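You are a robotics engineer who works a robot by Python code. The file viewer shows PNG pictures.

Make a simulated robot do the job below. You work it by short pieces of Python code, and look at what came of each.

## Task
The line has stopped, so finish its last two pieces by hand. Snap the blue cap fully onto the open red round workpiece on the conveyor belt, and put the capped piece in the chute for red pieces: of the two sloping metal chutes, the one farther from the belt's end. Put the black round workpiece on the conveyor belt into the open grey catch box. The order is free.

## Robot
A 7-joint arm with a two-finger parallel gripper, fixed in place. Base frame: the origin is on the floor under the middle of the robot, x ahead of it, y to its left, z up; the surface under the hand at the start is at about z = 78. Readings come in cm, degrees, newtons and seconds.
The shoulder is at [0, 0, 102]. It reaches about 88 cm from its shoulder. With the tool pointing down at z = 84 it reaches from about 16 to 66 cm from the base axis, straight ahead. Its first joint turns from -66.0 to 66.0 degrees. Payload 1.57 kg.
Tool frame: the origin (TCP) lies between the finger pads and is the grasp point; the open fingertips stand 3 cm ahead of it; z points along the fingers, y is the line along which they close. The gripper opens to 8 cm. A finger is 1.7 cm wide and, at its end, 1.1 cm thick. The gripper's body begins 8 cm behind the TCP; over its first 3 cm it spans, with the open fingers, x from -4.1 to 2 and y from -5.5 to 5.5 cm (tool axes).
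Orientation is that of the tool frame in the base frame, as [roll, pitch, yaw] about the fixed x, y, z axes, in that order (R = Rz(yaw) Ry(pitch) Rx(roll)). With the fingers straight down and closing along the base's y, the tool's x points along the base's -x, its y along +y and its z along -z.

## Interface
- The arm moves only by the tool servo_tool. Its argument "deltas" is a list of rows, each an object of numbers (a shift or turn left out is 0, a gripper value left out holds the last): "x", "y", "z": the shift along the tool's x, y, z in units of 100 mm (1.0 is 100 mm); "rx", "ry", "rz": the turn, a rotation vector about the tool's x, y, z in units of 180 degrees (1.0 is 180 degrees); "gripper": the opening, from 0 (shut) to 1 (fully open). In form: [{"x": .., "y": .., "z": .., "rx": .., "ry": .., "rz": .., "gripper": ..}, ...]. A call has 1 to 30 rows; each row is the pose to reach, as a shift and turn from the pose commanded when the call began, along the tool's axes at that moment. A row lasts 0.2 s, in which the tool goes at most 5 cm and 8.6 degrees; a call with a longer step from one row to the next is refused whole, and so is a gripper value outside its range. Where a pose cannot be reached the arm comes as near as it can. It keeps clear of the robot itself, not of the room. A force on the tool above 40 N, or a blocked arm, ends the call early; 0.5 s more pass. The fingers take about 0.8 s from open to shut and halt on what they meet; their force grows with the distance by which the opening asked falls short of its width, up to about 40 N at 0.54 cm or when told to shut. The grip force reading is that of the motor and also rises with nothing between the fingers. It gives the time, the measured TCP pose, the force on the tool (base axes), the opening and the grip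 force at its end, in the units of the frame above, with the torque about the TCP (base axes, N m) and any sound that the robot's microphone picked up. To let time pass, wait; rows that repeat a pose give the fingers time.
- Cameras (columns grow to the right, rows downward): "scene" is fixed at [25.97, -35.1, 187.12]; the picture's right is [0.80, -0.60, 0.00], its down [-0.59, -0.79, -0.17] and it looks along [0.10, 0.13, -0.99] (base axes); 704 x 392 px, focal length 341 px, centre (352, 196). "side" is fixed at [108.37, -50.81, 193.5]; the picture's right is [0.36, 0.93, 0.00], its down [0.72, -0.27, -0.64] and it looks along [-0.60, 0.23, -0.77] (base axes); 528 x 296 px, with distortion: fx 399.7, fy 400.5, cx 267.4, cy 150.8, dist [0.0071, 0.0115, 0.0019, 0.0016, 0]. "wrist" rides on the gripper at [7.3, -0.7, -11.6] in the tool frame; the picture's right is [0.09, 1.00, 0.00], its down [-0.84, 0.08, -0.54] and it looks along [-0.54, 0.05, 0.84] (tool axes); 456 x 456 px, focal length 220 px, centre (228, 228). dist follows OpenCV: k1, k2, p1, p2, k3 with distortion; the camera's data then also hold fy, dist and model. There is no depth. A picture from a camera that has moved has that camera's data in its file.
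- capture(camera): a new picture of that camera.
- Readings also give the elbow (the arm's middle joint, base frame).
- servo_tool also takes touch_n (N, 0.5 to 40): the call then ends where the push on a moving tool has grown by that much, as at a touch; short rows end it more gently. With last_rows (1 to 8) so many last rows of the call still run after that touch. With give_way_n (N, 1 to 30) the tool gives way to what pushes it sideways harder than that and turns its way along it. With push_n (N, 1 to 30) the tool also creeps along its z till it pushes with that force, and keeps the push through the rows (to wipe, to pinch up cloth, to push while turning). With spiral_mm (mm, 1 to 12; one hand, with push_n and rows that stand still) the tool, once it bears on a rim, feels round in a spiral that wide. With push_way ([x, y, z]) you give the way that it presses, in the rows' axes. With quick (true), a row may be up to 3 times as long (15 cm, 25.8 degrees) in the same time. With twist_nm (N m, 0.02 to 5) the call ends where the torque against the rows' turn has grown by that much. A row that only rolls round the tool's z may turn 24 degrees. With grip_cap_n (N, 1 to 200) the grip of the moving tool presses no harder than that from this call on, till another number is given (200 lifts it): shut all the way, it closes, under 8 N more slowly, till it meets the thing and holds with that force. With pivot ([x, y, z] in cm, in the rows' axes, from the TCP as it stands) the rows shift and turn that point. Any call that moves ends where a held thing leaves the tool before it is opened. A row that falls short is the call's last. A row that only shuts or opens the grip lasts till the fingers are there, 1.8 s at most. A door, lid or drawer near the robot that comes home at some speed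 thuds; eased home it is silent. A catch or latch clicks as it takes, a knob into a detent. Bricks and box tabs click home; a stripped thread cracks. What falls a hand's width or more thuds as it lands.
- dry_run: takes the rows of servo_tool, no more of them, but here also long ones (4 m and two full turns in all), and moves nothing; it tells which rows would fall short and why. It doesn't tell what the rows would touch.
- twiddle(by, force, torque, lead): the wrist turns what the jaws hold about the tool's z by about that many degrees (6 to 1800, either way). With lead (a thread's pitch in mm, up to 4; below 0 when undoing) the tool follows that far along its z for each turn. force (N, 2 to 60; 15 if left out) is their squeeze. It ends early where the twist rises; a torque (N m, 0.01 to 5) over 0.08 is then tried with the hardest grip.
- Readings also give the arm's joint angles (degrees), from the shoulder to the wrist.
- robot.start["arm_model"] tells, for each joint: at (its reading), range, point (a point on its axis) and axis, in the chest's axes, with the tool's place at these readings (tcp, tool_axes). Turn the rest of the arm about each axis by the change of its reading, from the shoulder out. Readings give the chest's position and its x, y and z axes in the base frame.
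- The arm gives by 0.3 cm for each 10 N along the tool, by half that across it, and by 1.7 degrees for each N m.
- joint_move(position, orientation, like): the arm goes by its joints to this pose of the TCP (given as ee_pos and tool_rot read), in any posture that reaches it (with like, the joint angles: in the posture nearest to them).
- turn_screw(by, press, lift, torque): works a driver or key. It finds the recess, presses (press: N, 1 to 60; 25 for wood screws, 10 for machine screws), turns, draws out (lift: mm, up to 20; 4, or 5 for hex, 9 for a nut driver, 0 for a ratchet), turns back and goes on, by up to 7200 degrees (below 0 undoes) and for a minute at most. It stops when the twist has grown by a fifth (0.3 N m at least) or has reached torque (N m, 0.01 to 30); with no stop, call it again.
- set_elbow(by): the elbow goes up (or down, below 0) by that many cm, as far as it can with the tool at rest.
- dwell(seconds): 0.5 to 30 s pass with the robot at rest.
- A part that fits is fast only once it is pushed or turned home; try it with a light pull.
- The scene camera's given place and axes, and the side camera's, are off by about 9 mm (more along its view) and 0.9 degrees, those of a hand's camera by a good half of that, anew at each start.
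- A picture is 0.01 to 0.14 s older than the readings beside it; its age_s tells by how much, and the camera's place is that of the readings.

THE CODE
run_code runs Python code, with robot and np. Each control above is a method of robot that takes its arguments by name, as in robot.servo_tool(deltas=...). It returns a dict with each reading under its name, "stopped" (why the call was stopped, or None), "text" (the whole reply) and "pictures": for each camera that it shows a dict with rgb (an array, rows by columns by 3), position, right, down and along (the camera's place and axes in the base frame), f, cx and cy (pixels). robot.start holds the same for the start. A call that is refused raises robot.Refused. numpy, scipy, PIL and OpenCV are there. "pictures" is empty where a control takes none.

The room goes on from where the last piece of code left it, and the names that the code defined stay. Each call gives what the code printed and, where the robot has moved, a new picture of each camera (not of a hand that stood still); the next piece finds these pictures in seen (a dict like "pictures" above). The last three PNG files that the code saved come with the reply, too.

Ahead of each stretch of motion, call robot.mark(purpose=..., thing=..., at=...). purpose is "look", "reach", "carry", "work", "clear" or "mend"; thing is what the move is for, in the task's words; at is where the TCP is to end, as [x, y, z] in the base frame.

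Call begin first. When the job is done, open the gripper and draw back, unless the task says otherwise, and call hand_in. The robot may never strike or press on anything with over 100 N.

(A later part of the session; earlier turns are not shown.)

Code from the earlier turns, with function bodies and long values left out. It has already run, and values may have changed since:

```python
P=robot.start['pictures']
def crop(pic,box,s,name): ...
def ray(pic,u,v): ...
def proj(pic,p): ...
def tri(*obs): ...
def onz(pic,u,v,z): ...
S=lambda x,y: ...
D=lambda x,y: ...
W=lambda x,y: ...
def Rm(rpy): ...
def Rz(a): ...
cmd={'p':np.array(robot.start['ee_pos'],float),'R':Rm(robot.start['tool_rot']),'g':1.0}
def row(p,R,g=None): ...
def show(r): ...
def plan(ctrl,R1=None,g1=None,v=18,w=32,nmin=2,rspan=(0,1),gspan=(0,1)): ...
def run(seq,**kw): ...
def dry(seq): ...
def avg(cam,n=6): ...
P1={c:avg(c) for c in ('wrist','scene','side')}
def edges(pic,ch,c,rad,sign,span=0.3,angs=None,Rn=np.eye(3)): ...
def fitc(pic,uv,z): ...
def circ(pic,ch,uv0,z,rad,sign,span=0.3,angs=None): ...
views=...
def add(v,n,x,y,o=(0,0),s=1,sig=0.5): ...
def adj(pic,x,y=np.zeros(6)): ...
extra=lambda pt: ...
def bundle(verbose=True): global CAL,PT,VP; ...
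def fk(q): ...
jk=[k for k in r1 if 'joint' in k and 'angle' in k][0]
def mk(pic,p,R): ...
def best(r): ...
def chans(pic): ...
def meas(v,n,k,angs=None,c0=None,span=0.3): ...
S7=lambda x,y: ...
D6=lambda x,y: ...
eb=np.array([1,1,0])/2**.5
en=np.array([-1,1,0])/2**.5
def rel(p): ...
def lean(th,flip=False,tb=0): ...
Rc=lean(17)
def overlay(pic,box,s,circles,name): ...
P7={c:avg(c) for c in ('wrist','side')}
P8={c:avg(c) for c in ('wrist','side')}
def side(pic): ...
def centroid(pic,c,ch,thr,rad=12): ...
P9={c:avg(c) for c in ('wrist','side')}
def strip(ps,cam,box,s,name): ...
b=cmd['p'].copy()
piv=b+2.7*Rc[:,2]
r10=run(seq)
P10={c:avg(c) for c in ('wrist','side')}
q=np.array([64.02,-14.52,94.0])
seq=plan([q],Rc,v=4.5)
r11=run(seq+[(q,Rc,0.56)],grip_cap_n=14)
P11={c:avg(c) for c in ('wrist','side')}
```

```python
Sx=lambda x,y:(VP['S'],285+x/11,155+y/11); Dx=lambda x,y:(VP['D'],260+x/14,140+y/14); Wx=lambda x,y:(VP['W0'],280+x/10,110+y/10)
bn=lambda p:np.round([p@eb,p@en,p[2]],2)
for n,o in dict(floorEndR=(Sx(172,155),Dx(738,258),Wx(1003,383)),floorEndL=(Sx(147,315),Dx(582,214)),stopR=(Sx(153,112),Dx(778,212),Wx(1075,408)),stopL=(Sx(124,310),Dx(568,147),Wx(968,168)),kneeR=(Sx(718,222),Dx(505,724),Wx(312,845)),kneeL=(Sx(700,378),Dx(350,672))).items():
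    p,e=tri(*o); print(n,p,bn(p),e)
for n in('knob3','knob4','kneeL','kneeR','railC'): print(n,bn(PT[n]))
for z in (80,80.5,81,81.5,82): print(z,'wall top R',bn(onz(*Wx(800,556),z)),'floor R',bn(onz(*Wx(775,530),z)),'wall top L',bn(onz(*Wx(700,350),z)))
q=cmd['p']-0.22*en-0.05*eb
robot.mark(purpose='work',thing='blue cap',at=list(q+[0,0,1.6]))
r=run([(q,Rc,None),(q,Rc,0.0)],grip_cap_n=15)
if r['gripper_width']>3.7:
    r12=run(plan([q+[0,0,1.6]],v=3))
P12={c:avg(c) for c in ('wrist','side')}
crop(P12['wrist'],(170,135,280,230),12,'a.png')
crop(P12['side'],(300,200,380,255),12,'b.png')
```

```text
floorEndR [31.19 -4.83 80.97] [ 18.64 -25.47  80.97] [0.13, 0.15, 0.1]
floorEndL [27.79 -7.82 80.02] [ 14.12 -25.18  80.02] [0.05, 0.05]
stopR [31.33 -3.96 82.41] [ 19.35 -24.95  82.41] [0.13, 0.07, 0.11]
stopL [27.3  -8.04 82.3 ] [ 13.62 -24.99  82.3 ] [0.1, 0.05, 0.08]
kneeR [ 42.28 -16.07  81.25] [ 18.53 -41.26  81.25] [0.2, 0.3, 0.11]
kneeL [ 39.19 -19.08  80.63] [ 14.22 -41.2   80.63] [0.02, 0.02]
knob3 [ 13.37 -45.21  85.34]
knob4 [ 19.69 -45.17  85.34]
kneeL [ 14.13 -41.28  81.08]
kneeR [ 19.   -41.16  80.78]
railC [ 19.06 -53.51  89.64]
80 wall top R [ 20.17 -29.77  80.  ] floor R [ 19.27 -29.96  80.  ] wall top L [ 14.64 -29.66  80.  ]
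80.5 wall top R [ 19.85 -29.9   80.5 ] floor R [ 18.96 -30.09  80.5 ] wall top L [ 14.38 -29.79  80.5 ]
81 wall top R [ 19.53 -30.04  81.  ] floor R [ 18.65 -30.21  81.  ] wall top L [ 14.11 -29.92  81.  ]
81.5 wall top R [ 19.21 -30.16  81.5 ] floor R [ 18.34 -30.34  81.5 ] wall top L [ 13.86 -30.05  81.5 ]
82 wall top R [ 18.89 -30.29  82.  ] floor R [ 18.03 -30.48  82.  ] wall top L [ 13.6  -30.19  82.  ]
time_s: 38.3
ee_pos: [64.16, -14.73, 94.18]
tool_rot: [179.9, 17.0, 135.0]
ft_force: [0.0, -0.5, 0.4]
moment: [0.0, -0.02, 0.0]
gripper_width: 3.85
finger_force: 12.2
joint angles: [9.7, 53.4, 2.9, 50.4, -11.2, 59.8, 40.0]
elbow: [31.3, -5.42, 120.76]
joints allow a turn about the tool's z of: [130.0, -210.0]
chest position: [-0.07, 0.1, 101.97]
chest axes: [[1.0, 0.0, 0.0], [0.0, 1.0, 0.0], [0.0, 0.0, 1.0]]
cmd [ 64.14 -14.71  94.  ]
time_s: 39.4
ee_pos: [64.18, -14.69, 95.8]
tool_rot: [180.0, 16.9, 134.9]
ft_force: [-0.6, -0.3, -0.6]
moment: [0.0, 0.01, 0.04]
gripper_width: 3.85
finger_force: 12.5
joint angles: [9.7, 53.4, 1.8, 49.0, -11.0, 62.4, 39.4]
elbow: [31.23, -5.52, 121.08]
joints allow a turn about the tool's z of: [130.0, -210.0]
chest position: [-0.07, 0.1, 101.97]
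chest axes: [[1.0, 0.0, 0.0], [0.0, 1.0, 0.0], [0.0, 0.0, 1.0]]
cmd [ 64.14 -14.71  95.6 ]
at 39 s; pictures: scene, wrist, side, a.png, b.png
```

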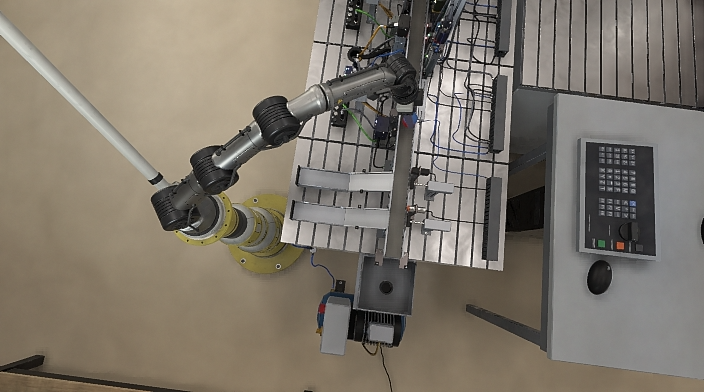

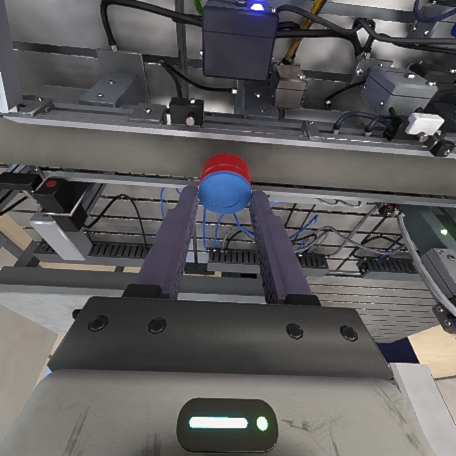

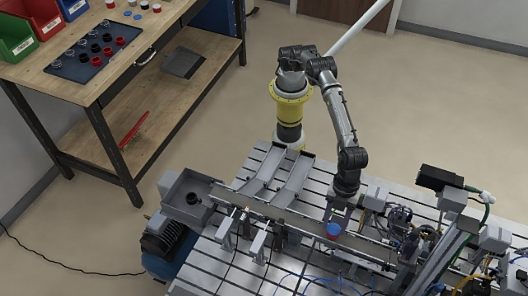

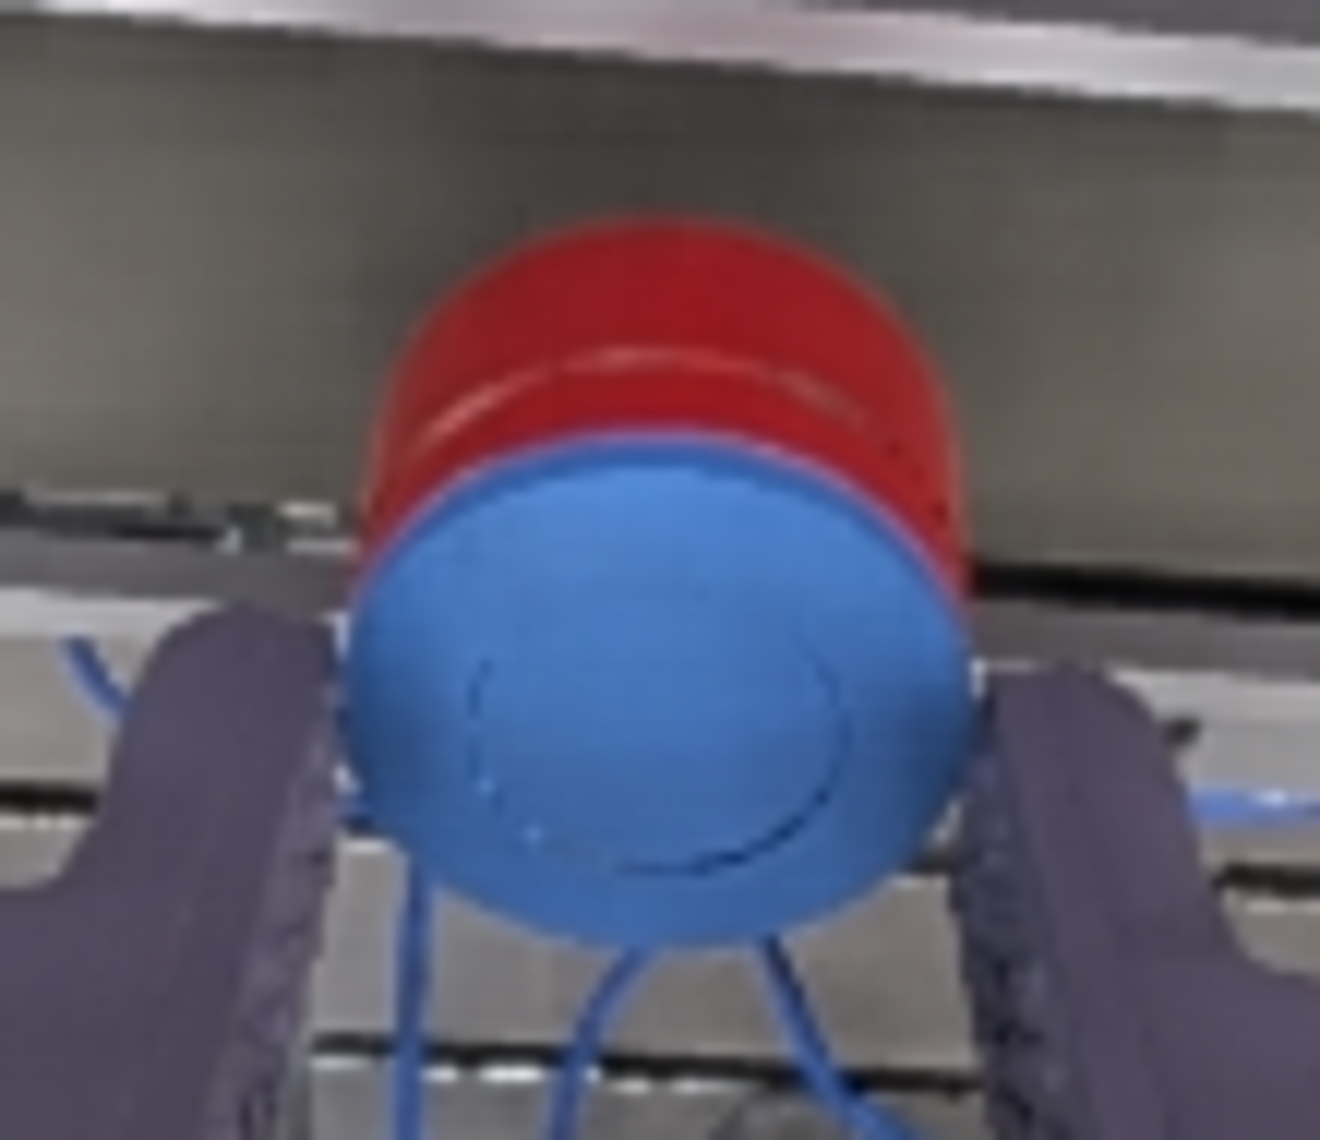

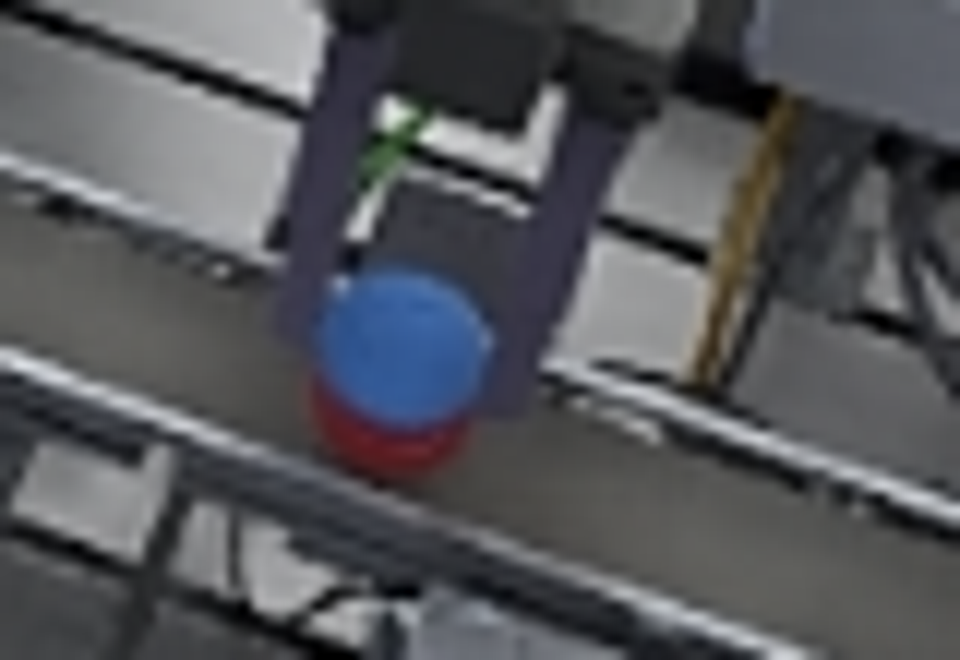

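```python
B=lambda b,n,z: b*eb+n*en+np.array([0,0,z])
tgt=B(16.5,-32.8,88.2)
seq=plan([B(34.2,-55.7,97.2),B(19,-53,97.2),B(16.5,-33,92.5),tgt],v=12); dry(seq)
print([bn(s[0]).tolist() for s in seq])
t=robot.dry_run(deltas=[row(*s) for s in seq]+[row(tgt-[0,0,3],Rc)])['text']
if 'every' in t:
    robot.mark(purpose='carry',thing='capped red workpiece',at=list(B(16.5,-32.8,86.0)))
    r13=run(seq); print(fk(r13[jk])[0])
    P13={c:avg(c) for c in ('wrist','side')}; views['W13']=mk(P13['wrist'],*best(r13))
    crop(P13['wrist'],(130,20,320,280),5,'a.png')
else: print(t)
```

```text
23 every row is in reach
[[34.93, -55.75, 95.64], [34.78, -55.74, 95.86], [34.23, -55.66, 96.26], [33.11, -55.48, 96.66], [31.45, -55.2, 96.96], [29.39, -54.84, 97.13], [27.12, -54.44, 97.2], [24.85, -53.89, 97.17], [22.76, -52.86, 97.01], [21.02, -51.35, 96.72], [19.69, -49.47, 96.32], [18.75, -47.39, 95.86], [18.12, -45.19, 95.36], [17.74, -42.95, 94.84], [17.46, -40.7, 94.25], [17.19, -38.5, 93.51], [16.93, -36.41, 92.58], [16.72, -34.67, 91.44], [16.58, -33.51, 90.22], [16.52, -32.98, 89.16], [16.5, -32.83, 88.5], [16.5, -32.8, 88.24], [16.5, -32.8, 88.2]]
time_s: 44.2
ee_pos: [34.82, -11.59, 88.14]
tool_rot: [180.0, 16.9, 134.9]
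ft_force: [-0.4, 0.1, -0.1]
moment: [-0.01, -0.03, 0.0]
gripper_width: 3.85
finger_force: 12.1
joint angles: [12.9, 2.5, 35.6, 112.8, -31.6, 17.2, 61.5]
elbow: [14.02, -3.31, 133.28]
joints allow a turn about the tool's z of: [120.0, -250.0]
chest position: [-0.07, 0.1, 101.97]
chest axes: [[1.0, 0.0, 0.0], [0.0, 1.0, 0.0], [0.0, 0.0, 1.0]]
cmd [ 34.86 -11.53  88.2 ]
[ 34.80592992 -11.48361902  88.09601576]
at 44 s; pictures: scene, wrist, side, a.png
```

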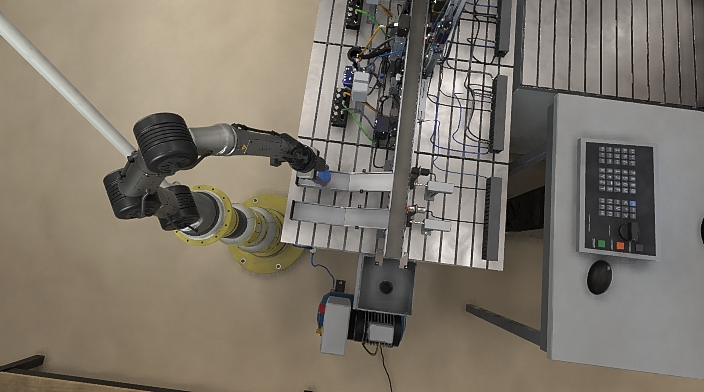

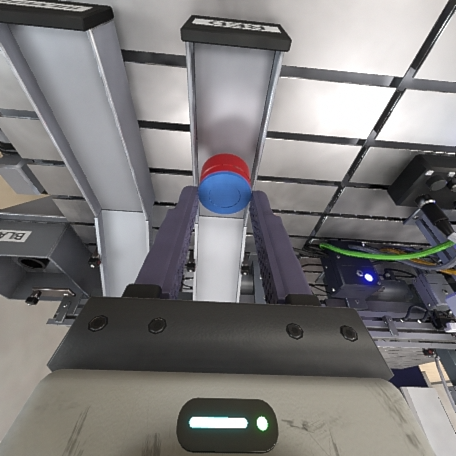

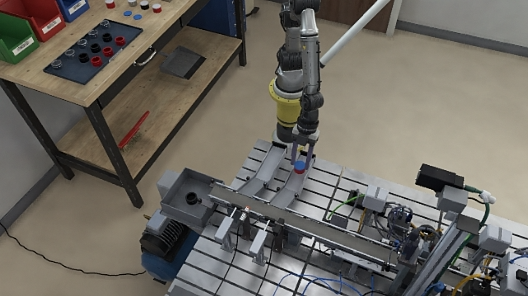

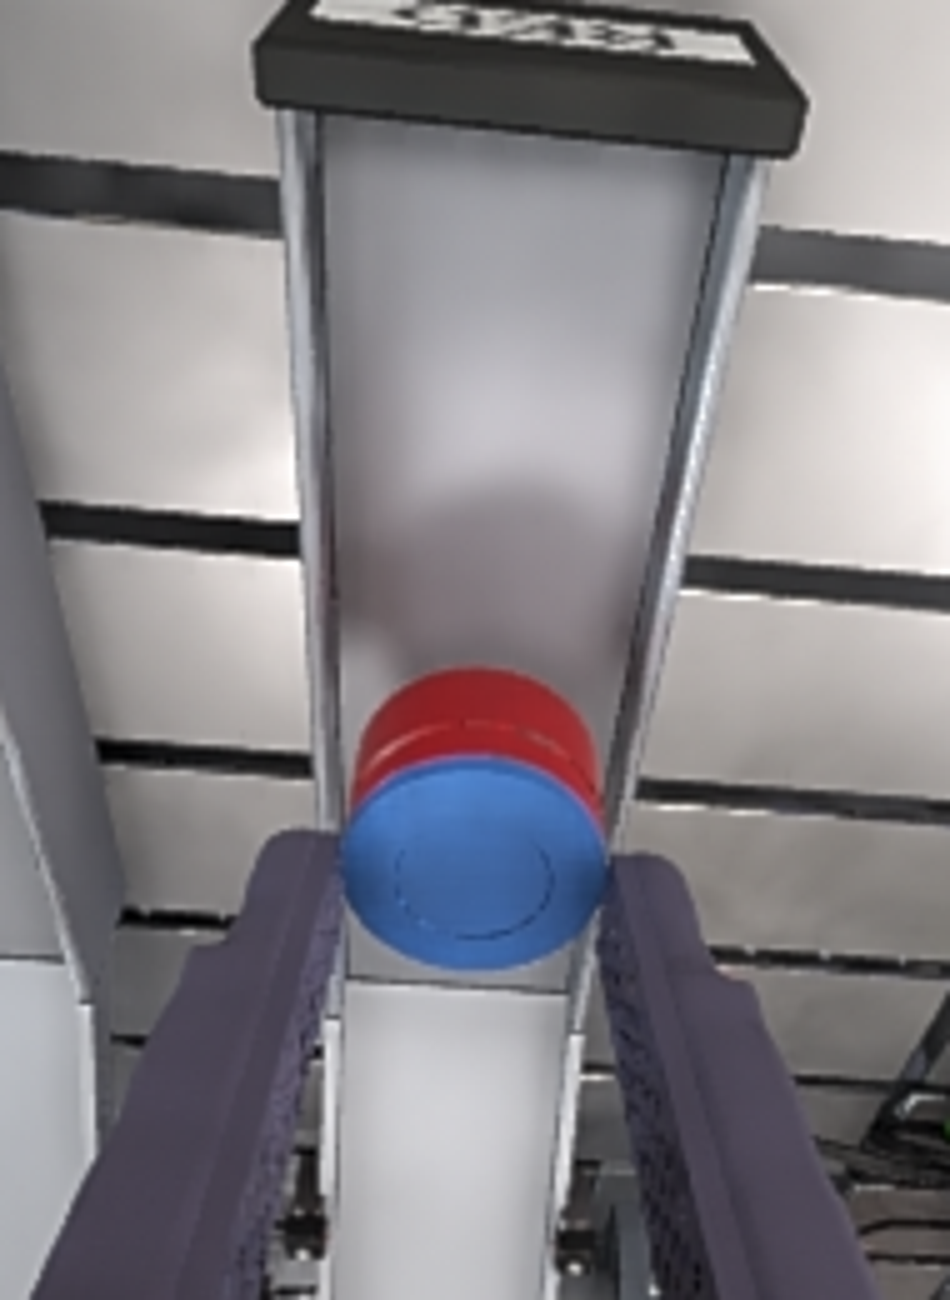

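```python
pw=adj(mk(P13['wrist'],cmd['p'],Rc)[0],CAL['wrist']); X=lambda x,y,z: onz(pw,130+x/5,20+y/5,z)
mids=[]
for l,rr in (((331,530),(655,560)),((336,680),(627,700)),((346,978),(567,992))):
    a,b=X(*l,80.7),X(*rr,80.7); print(bn(a),bn(b),bn((a+b)/2)); mids.append((a+b)/2@eb)
pc=X(476,872,85.5); print('piece',bn(pc))
db=float(np.mean(mids)-pc@eb); print(db)
if abs(db)<0.4:
    b=cmd['p']+db*eb
    zs=[87.9,87.5,87.1,86.7,86.4,86.2,86.0,85.85,85.7,85.55,85.4,85.25,85.1,84.95,84.8]
    robot.mark(purpose='carry',thing='capped red workpiece',at=[b[0],b[1],85.9])
    r14=run([(np.r_[b[:2],z],Rc,None) for z in zs],touch_n=2.5); print(fk(r14[jk])[0])
    P14={c:avg(c) for c in ('wrist','side')}
    crop(P14['wrist'],(150,90,300,260),7,'a.png'); crop(P14['side'],(270,140,330,200),14,'b.png')
```

```text
[ 13.94 -30.77  80.7 ] [ 19.07 -30.79  80.7 ] [ 16.51 -30.78  80.7 ]
[ 13.95 -33.41  80.7 ] [ 19.08 -33.33  80.7 ] [ 16.51 -33.37  80.7 ]
[ 13.97 -41.07  80.7 ] [ 19.05 -41.04  80.7 ] [ 16.51 -41.05  80.7 ]
piece [ 16.53 -33.34  85.5 ]
-0.014142135623732344
time_s: 46.8
ee_pos: [34.95, -11.6, 85.91]
tool_rot: [180.0, 16.9, 134.9]
ft_force: [0.2, 1.0, 0.1]
moment: [0.0, -0.01, 0.0]
gripper_width: 3.85
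finger_force: 12.1
joint angles: [12.9, 2.4, 41.6, 109.7, -37.4, 14.8, 67.5]
elbow: [15.17, -3.29, 131.97]
joints allow a turn about the tool's z of: [120.0, -270.0]
chest position: [-0.07, 0.1, 101.97]
chest axes: [[1.0, 0.0, 0.0], [0.0, 1.0, 0.0], [0.0, 0.0, 1.0]]
stopped in row 10: the force on the tool changed by as much as was asked; the commanded pose now lies on the row's line, as far along as the tool got
cmd [ 34.95 -11.6   85.91]
[ 34.86324148 -11.5012688   85.85371848]
at 47 s; pictures: scene, wrist, side, a.png, b.png
```

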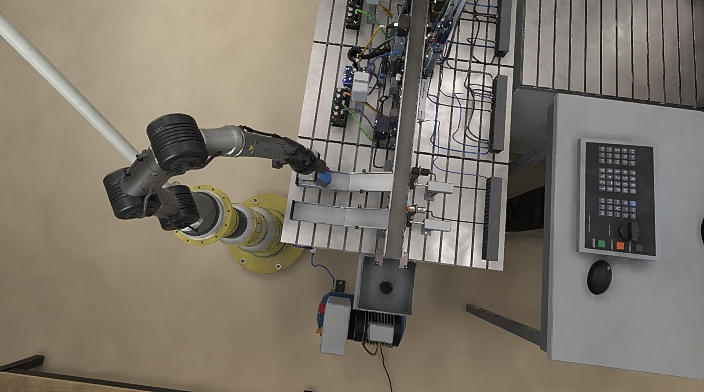

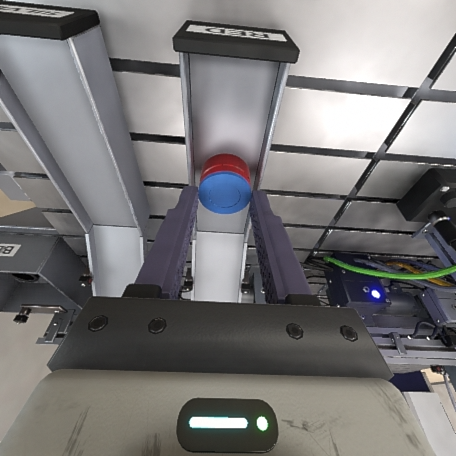

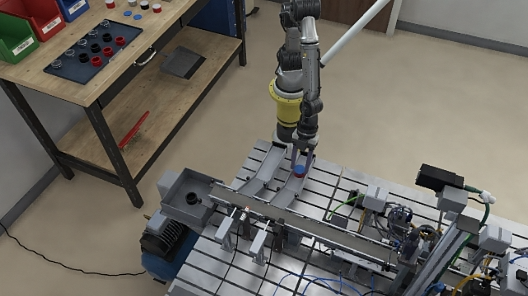

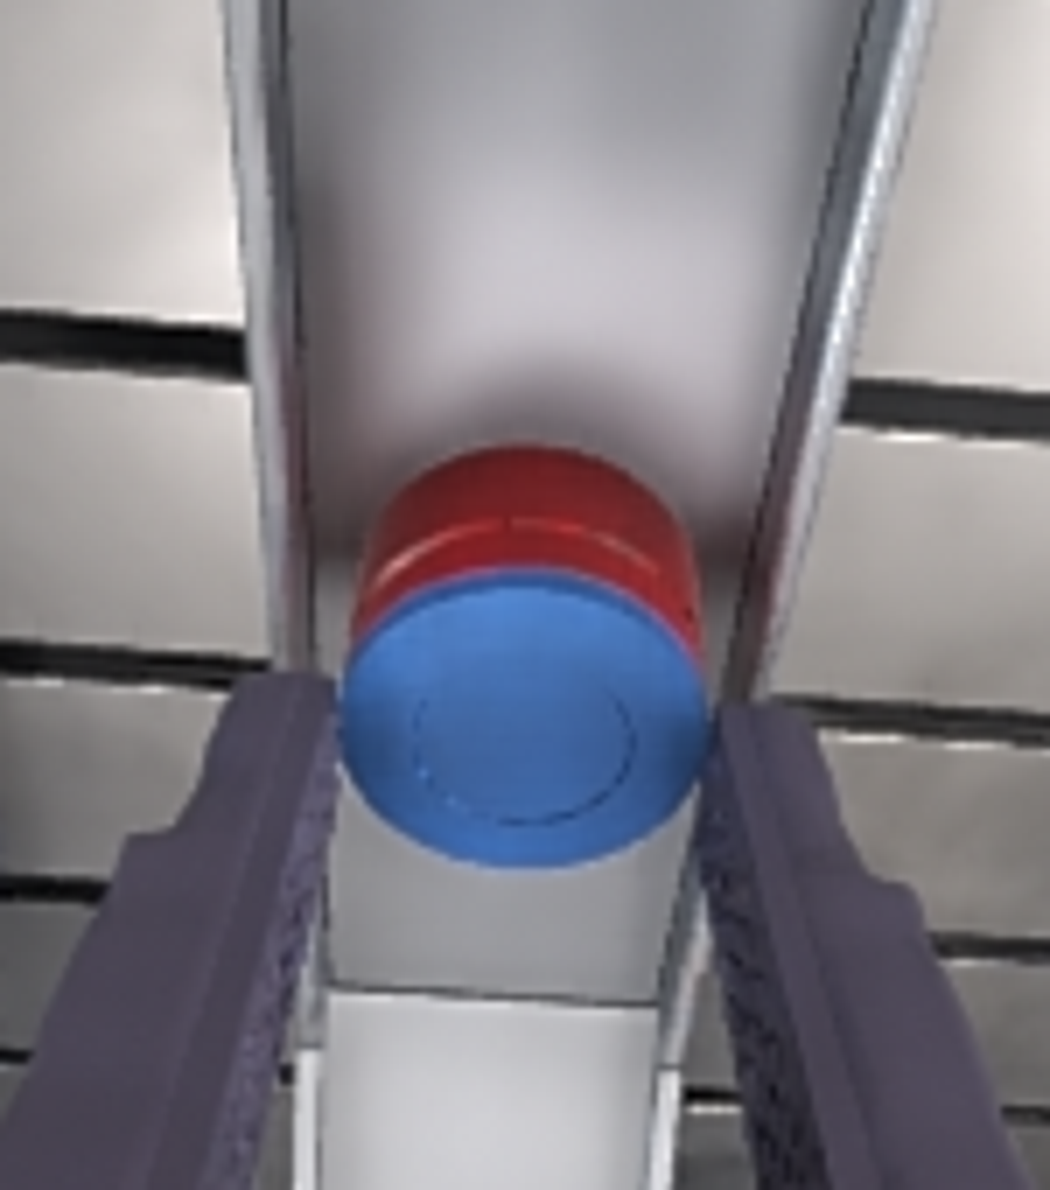

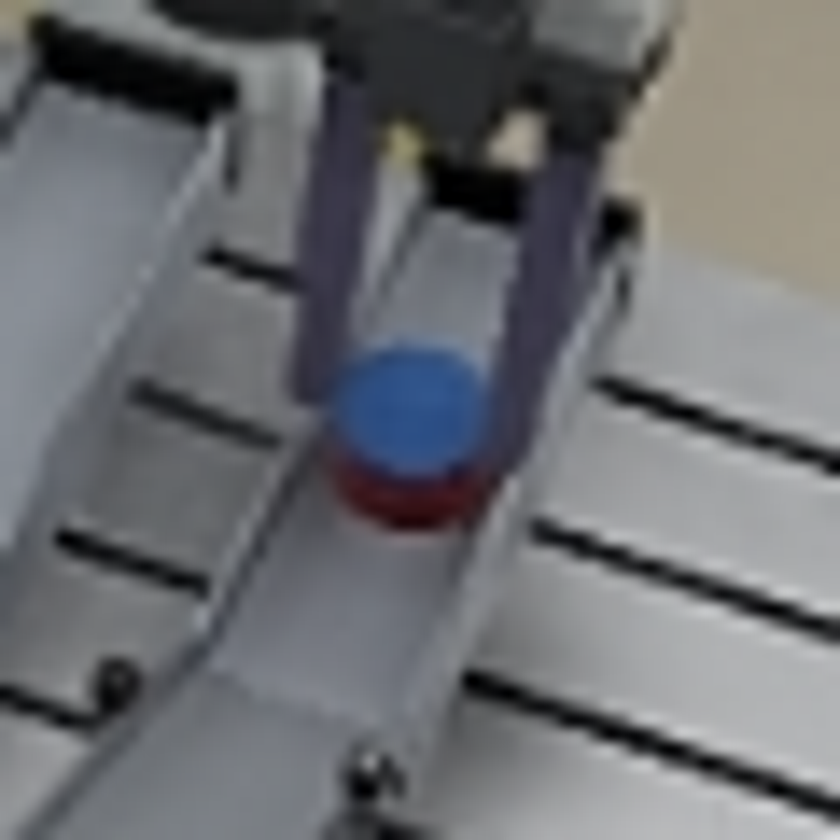

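```python
tgt=cmd['p']+[0,0,15]
cmd['g']=0.68
seq=[(cmd['p'],Rc,0.68)]+plan([tgt],g1=1.0,v=14,gspan=(0.1,0.8)); dry(seq)
robot.mark(purpose='clear',thing='capped red workpiece',at=list(tgt))
r=run(seq)
F={c:avg(c) for c in ('scene','side','wrist')}
crop(F['scene'],(280,70,480,330),4,'a.png'); crop(F['side'],(140,130,420,296),5,'b.png'); crop(F['wrist'],(190,90,280,170),10,'c.png')
```

```text
9 every row is in reach
time_s: 49.2
ee_pos: [34.85, -11.46, 100.96]
tool_rot: [179.9, 17.1, 134.7]
ft_force: [0.5, -0.5, 1.3]
moment: [-0.02, -0.02, 0.0]
gripper_width: 8.0
finger_force: 0.0
joint angles: [12.9, -4.2, 19.2, 112.5, -14.3, 38.7, 42.4]
elbow: [5.79, -1.36, 137.56]
joints allow a turn about the tool's z of: [130.0, -210.0]
chest position: [-0.07, 0.1, 101.97]
chest axes: [[1.0, 0.0, 0.0], [0.0, 1.0, 0.0], [0.0, 0.0, 1.0]]
cmd [ 34.95 -11.6  100.91]
at 49 s; pictures: scene, wrist, side, a.png, b.png, c.png
```

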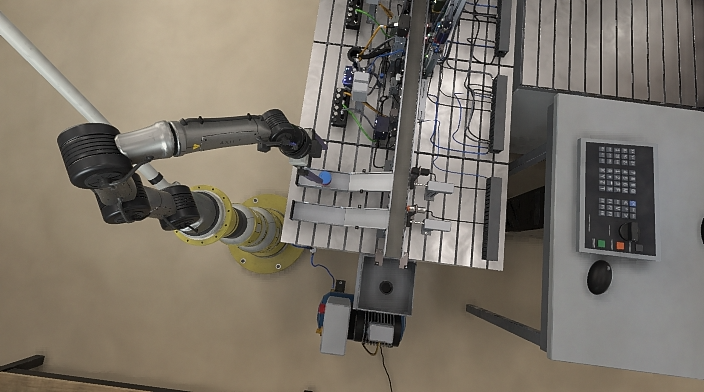

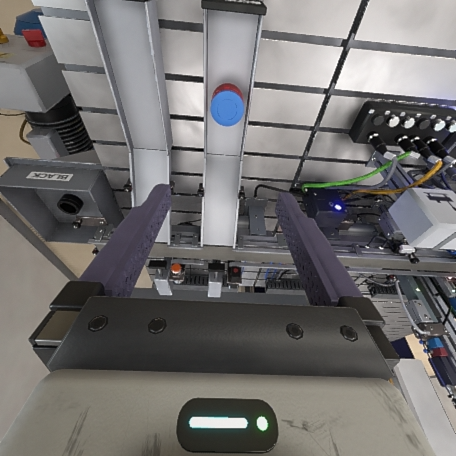

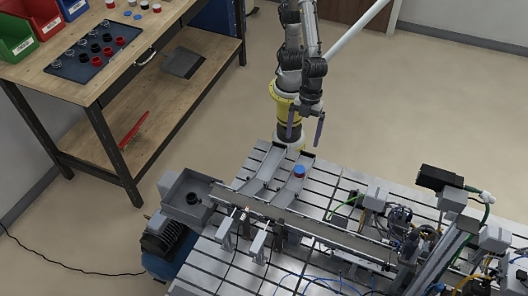

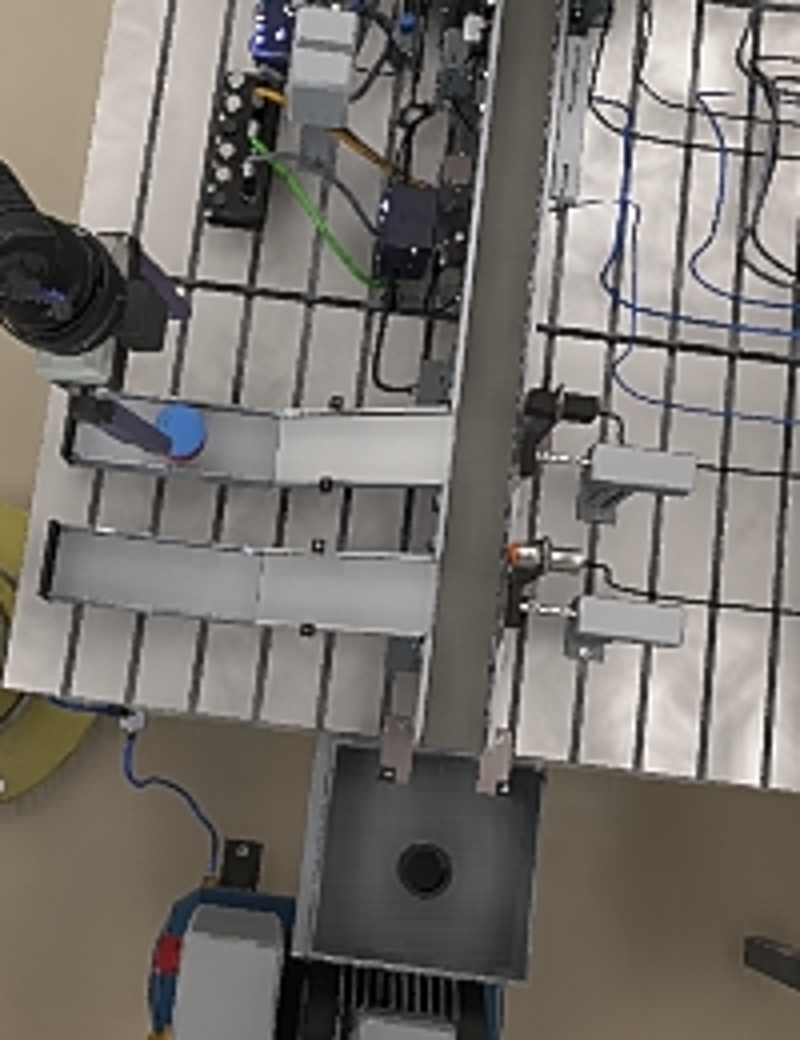

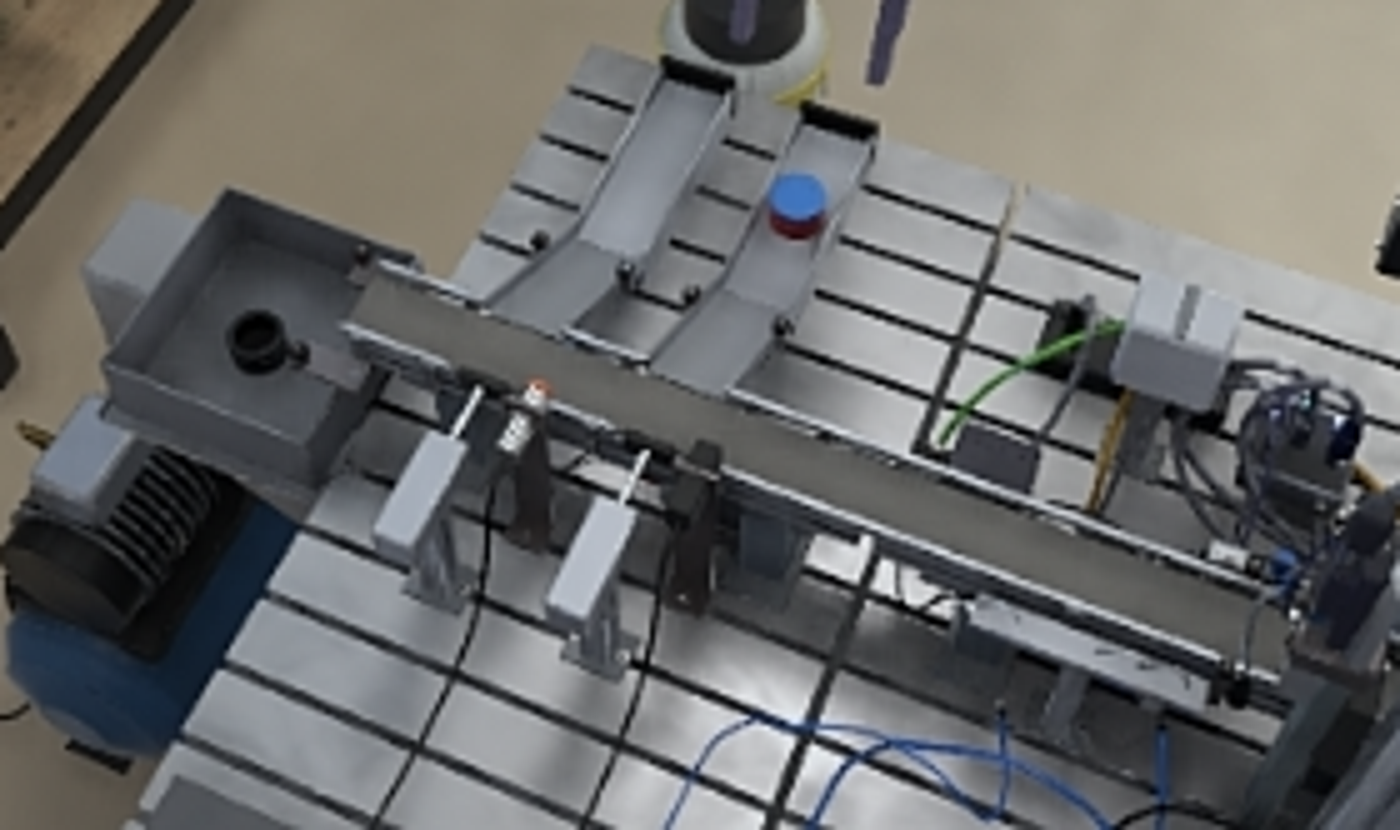

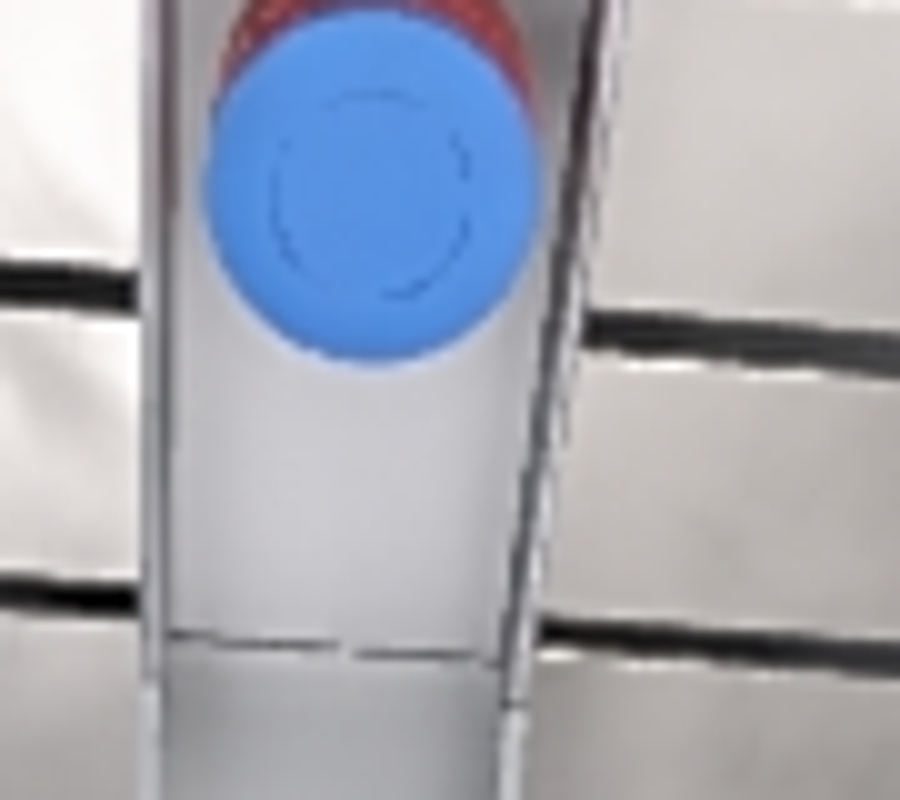

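Request:
hand_in()

```text
Handed in.
```

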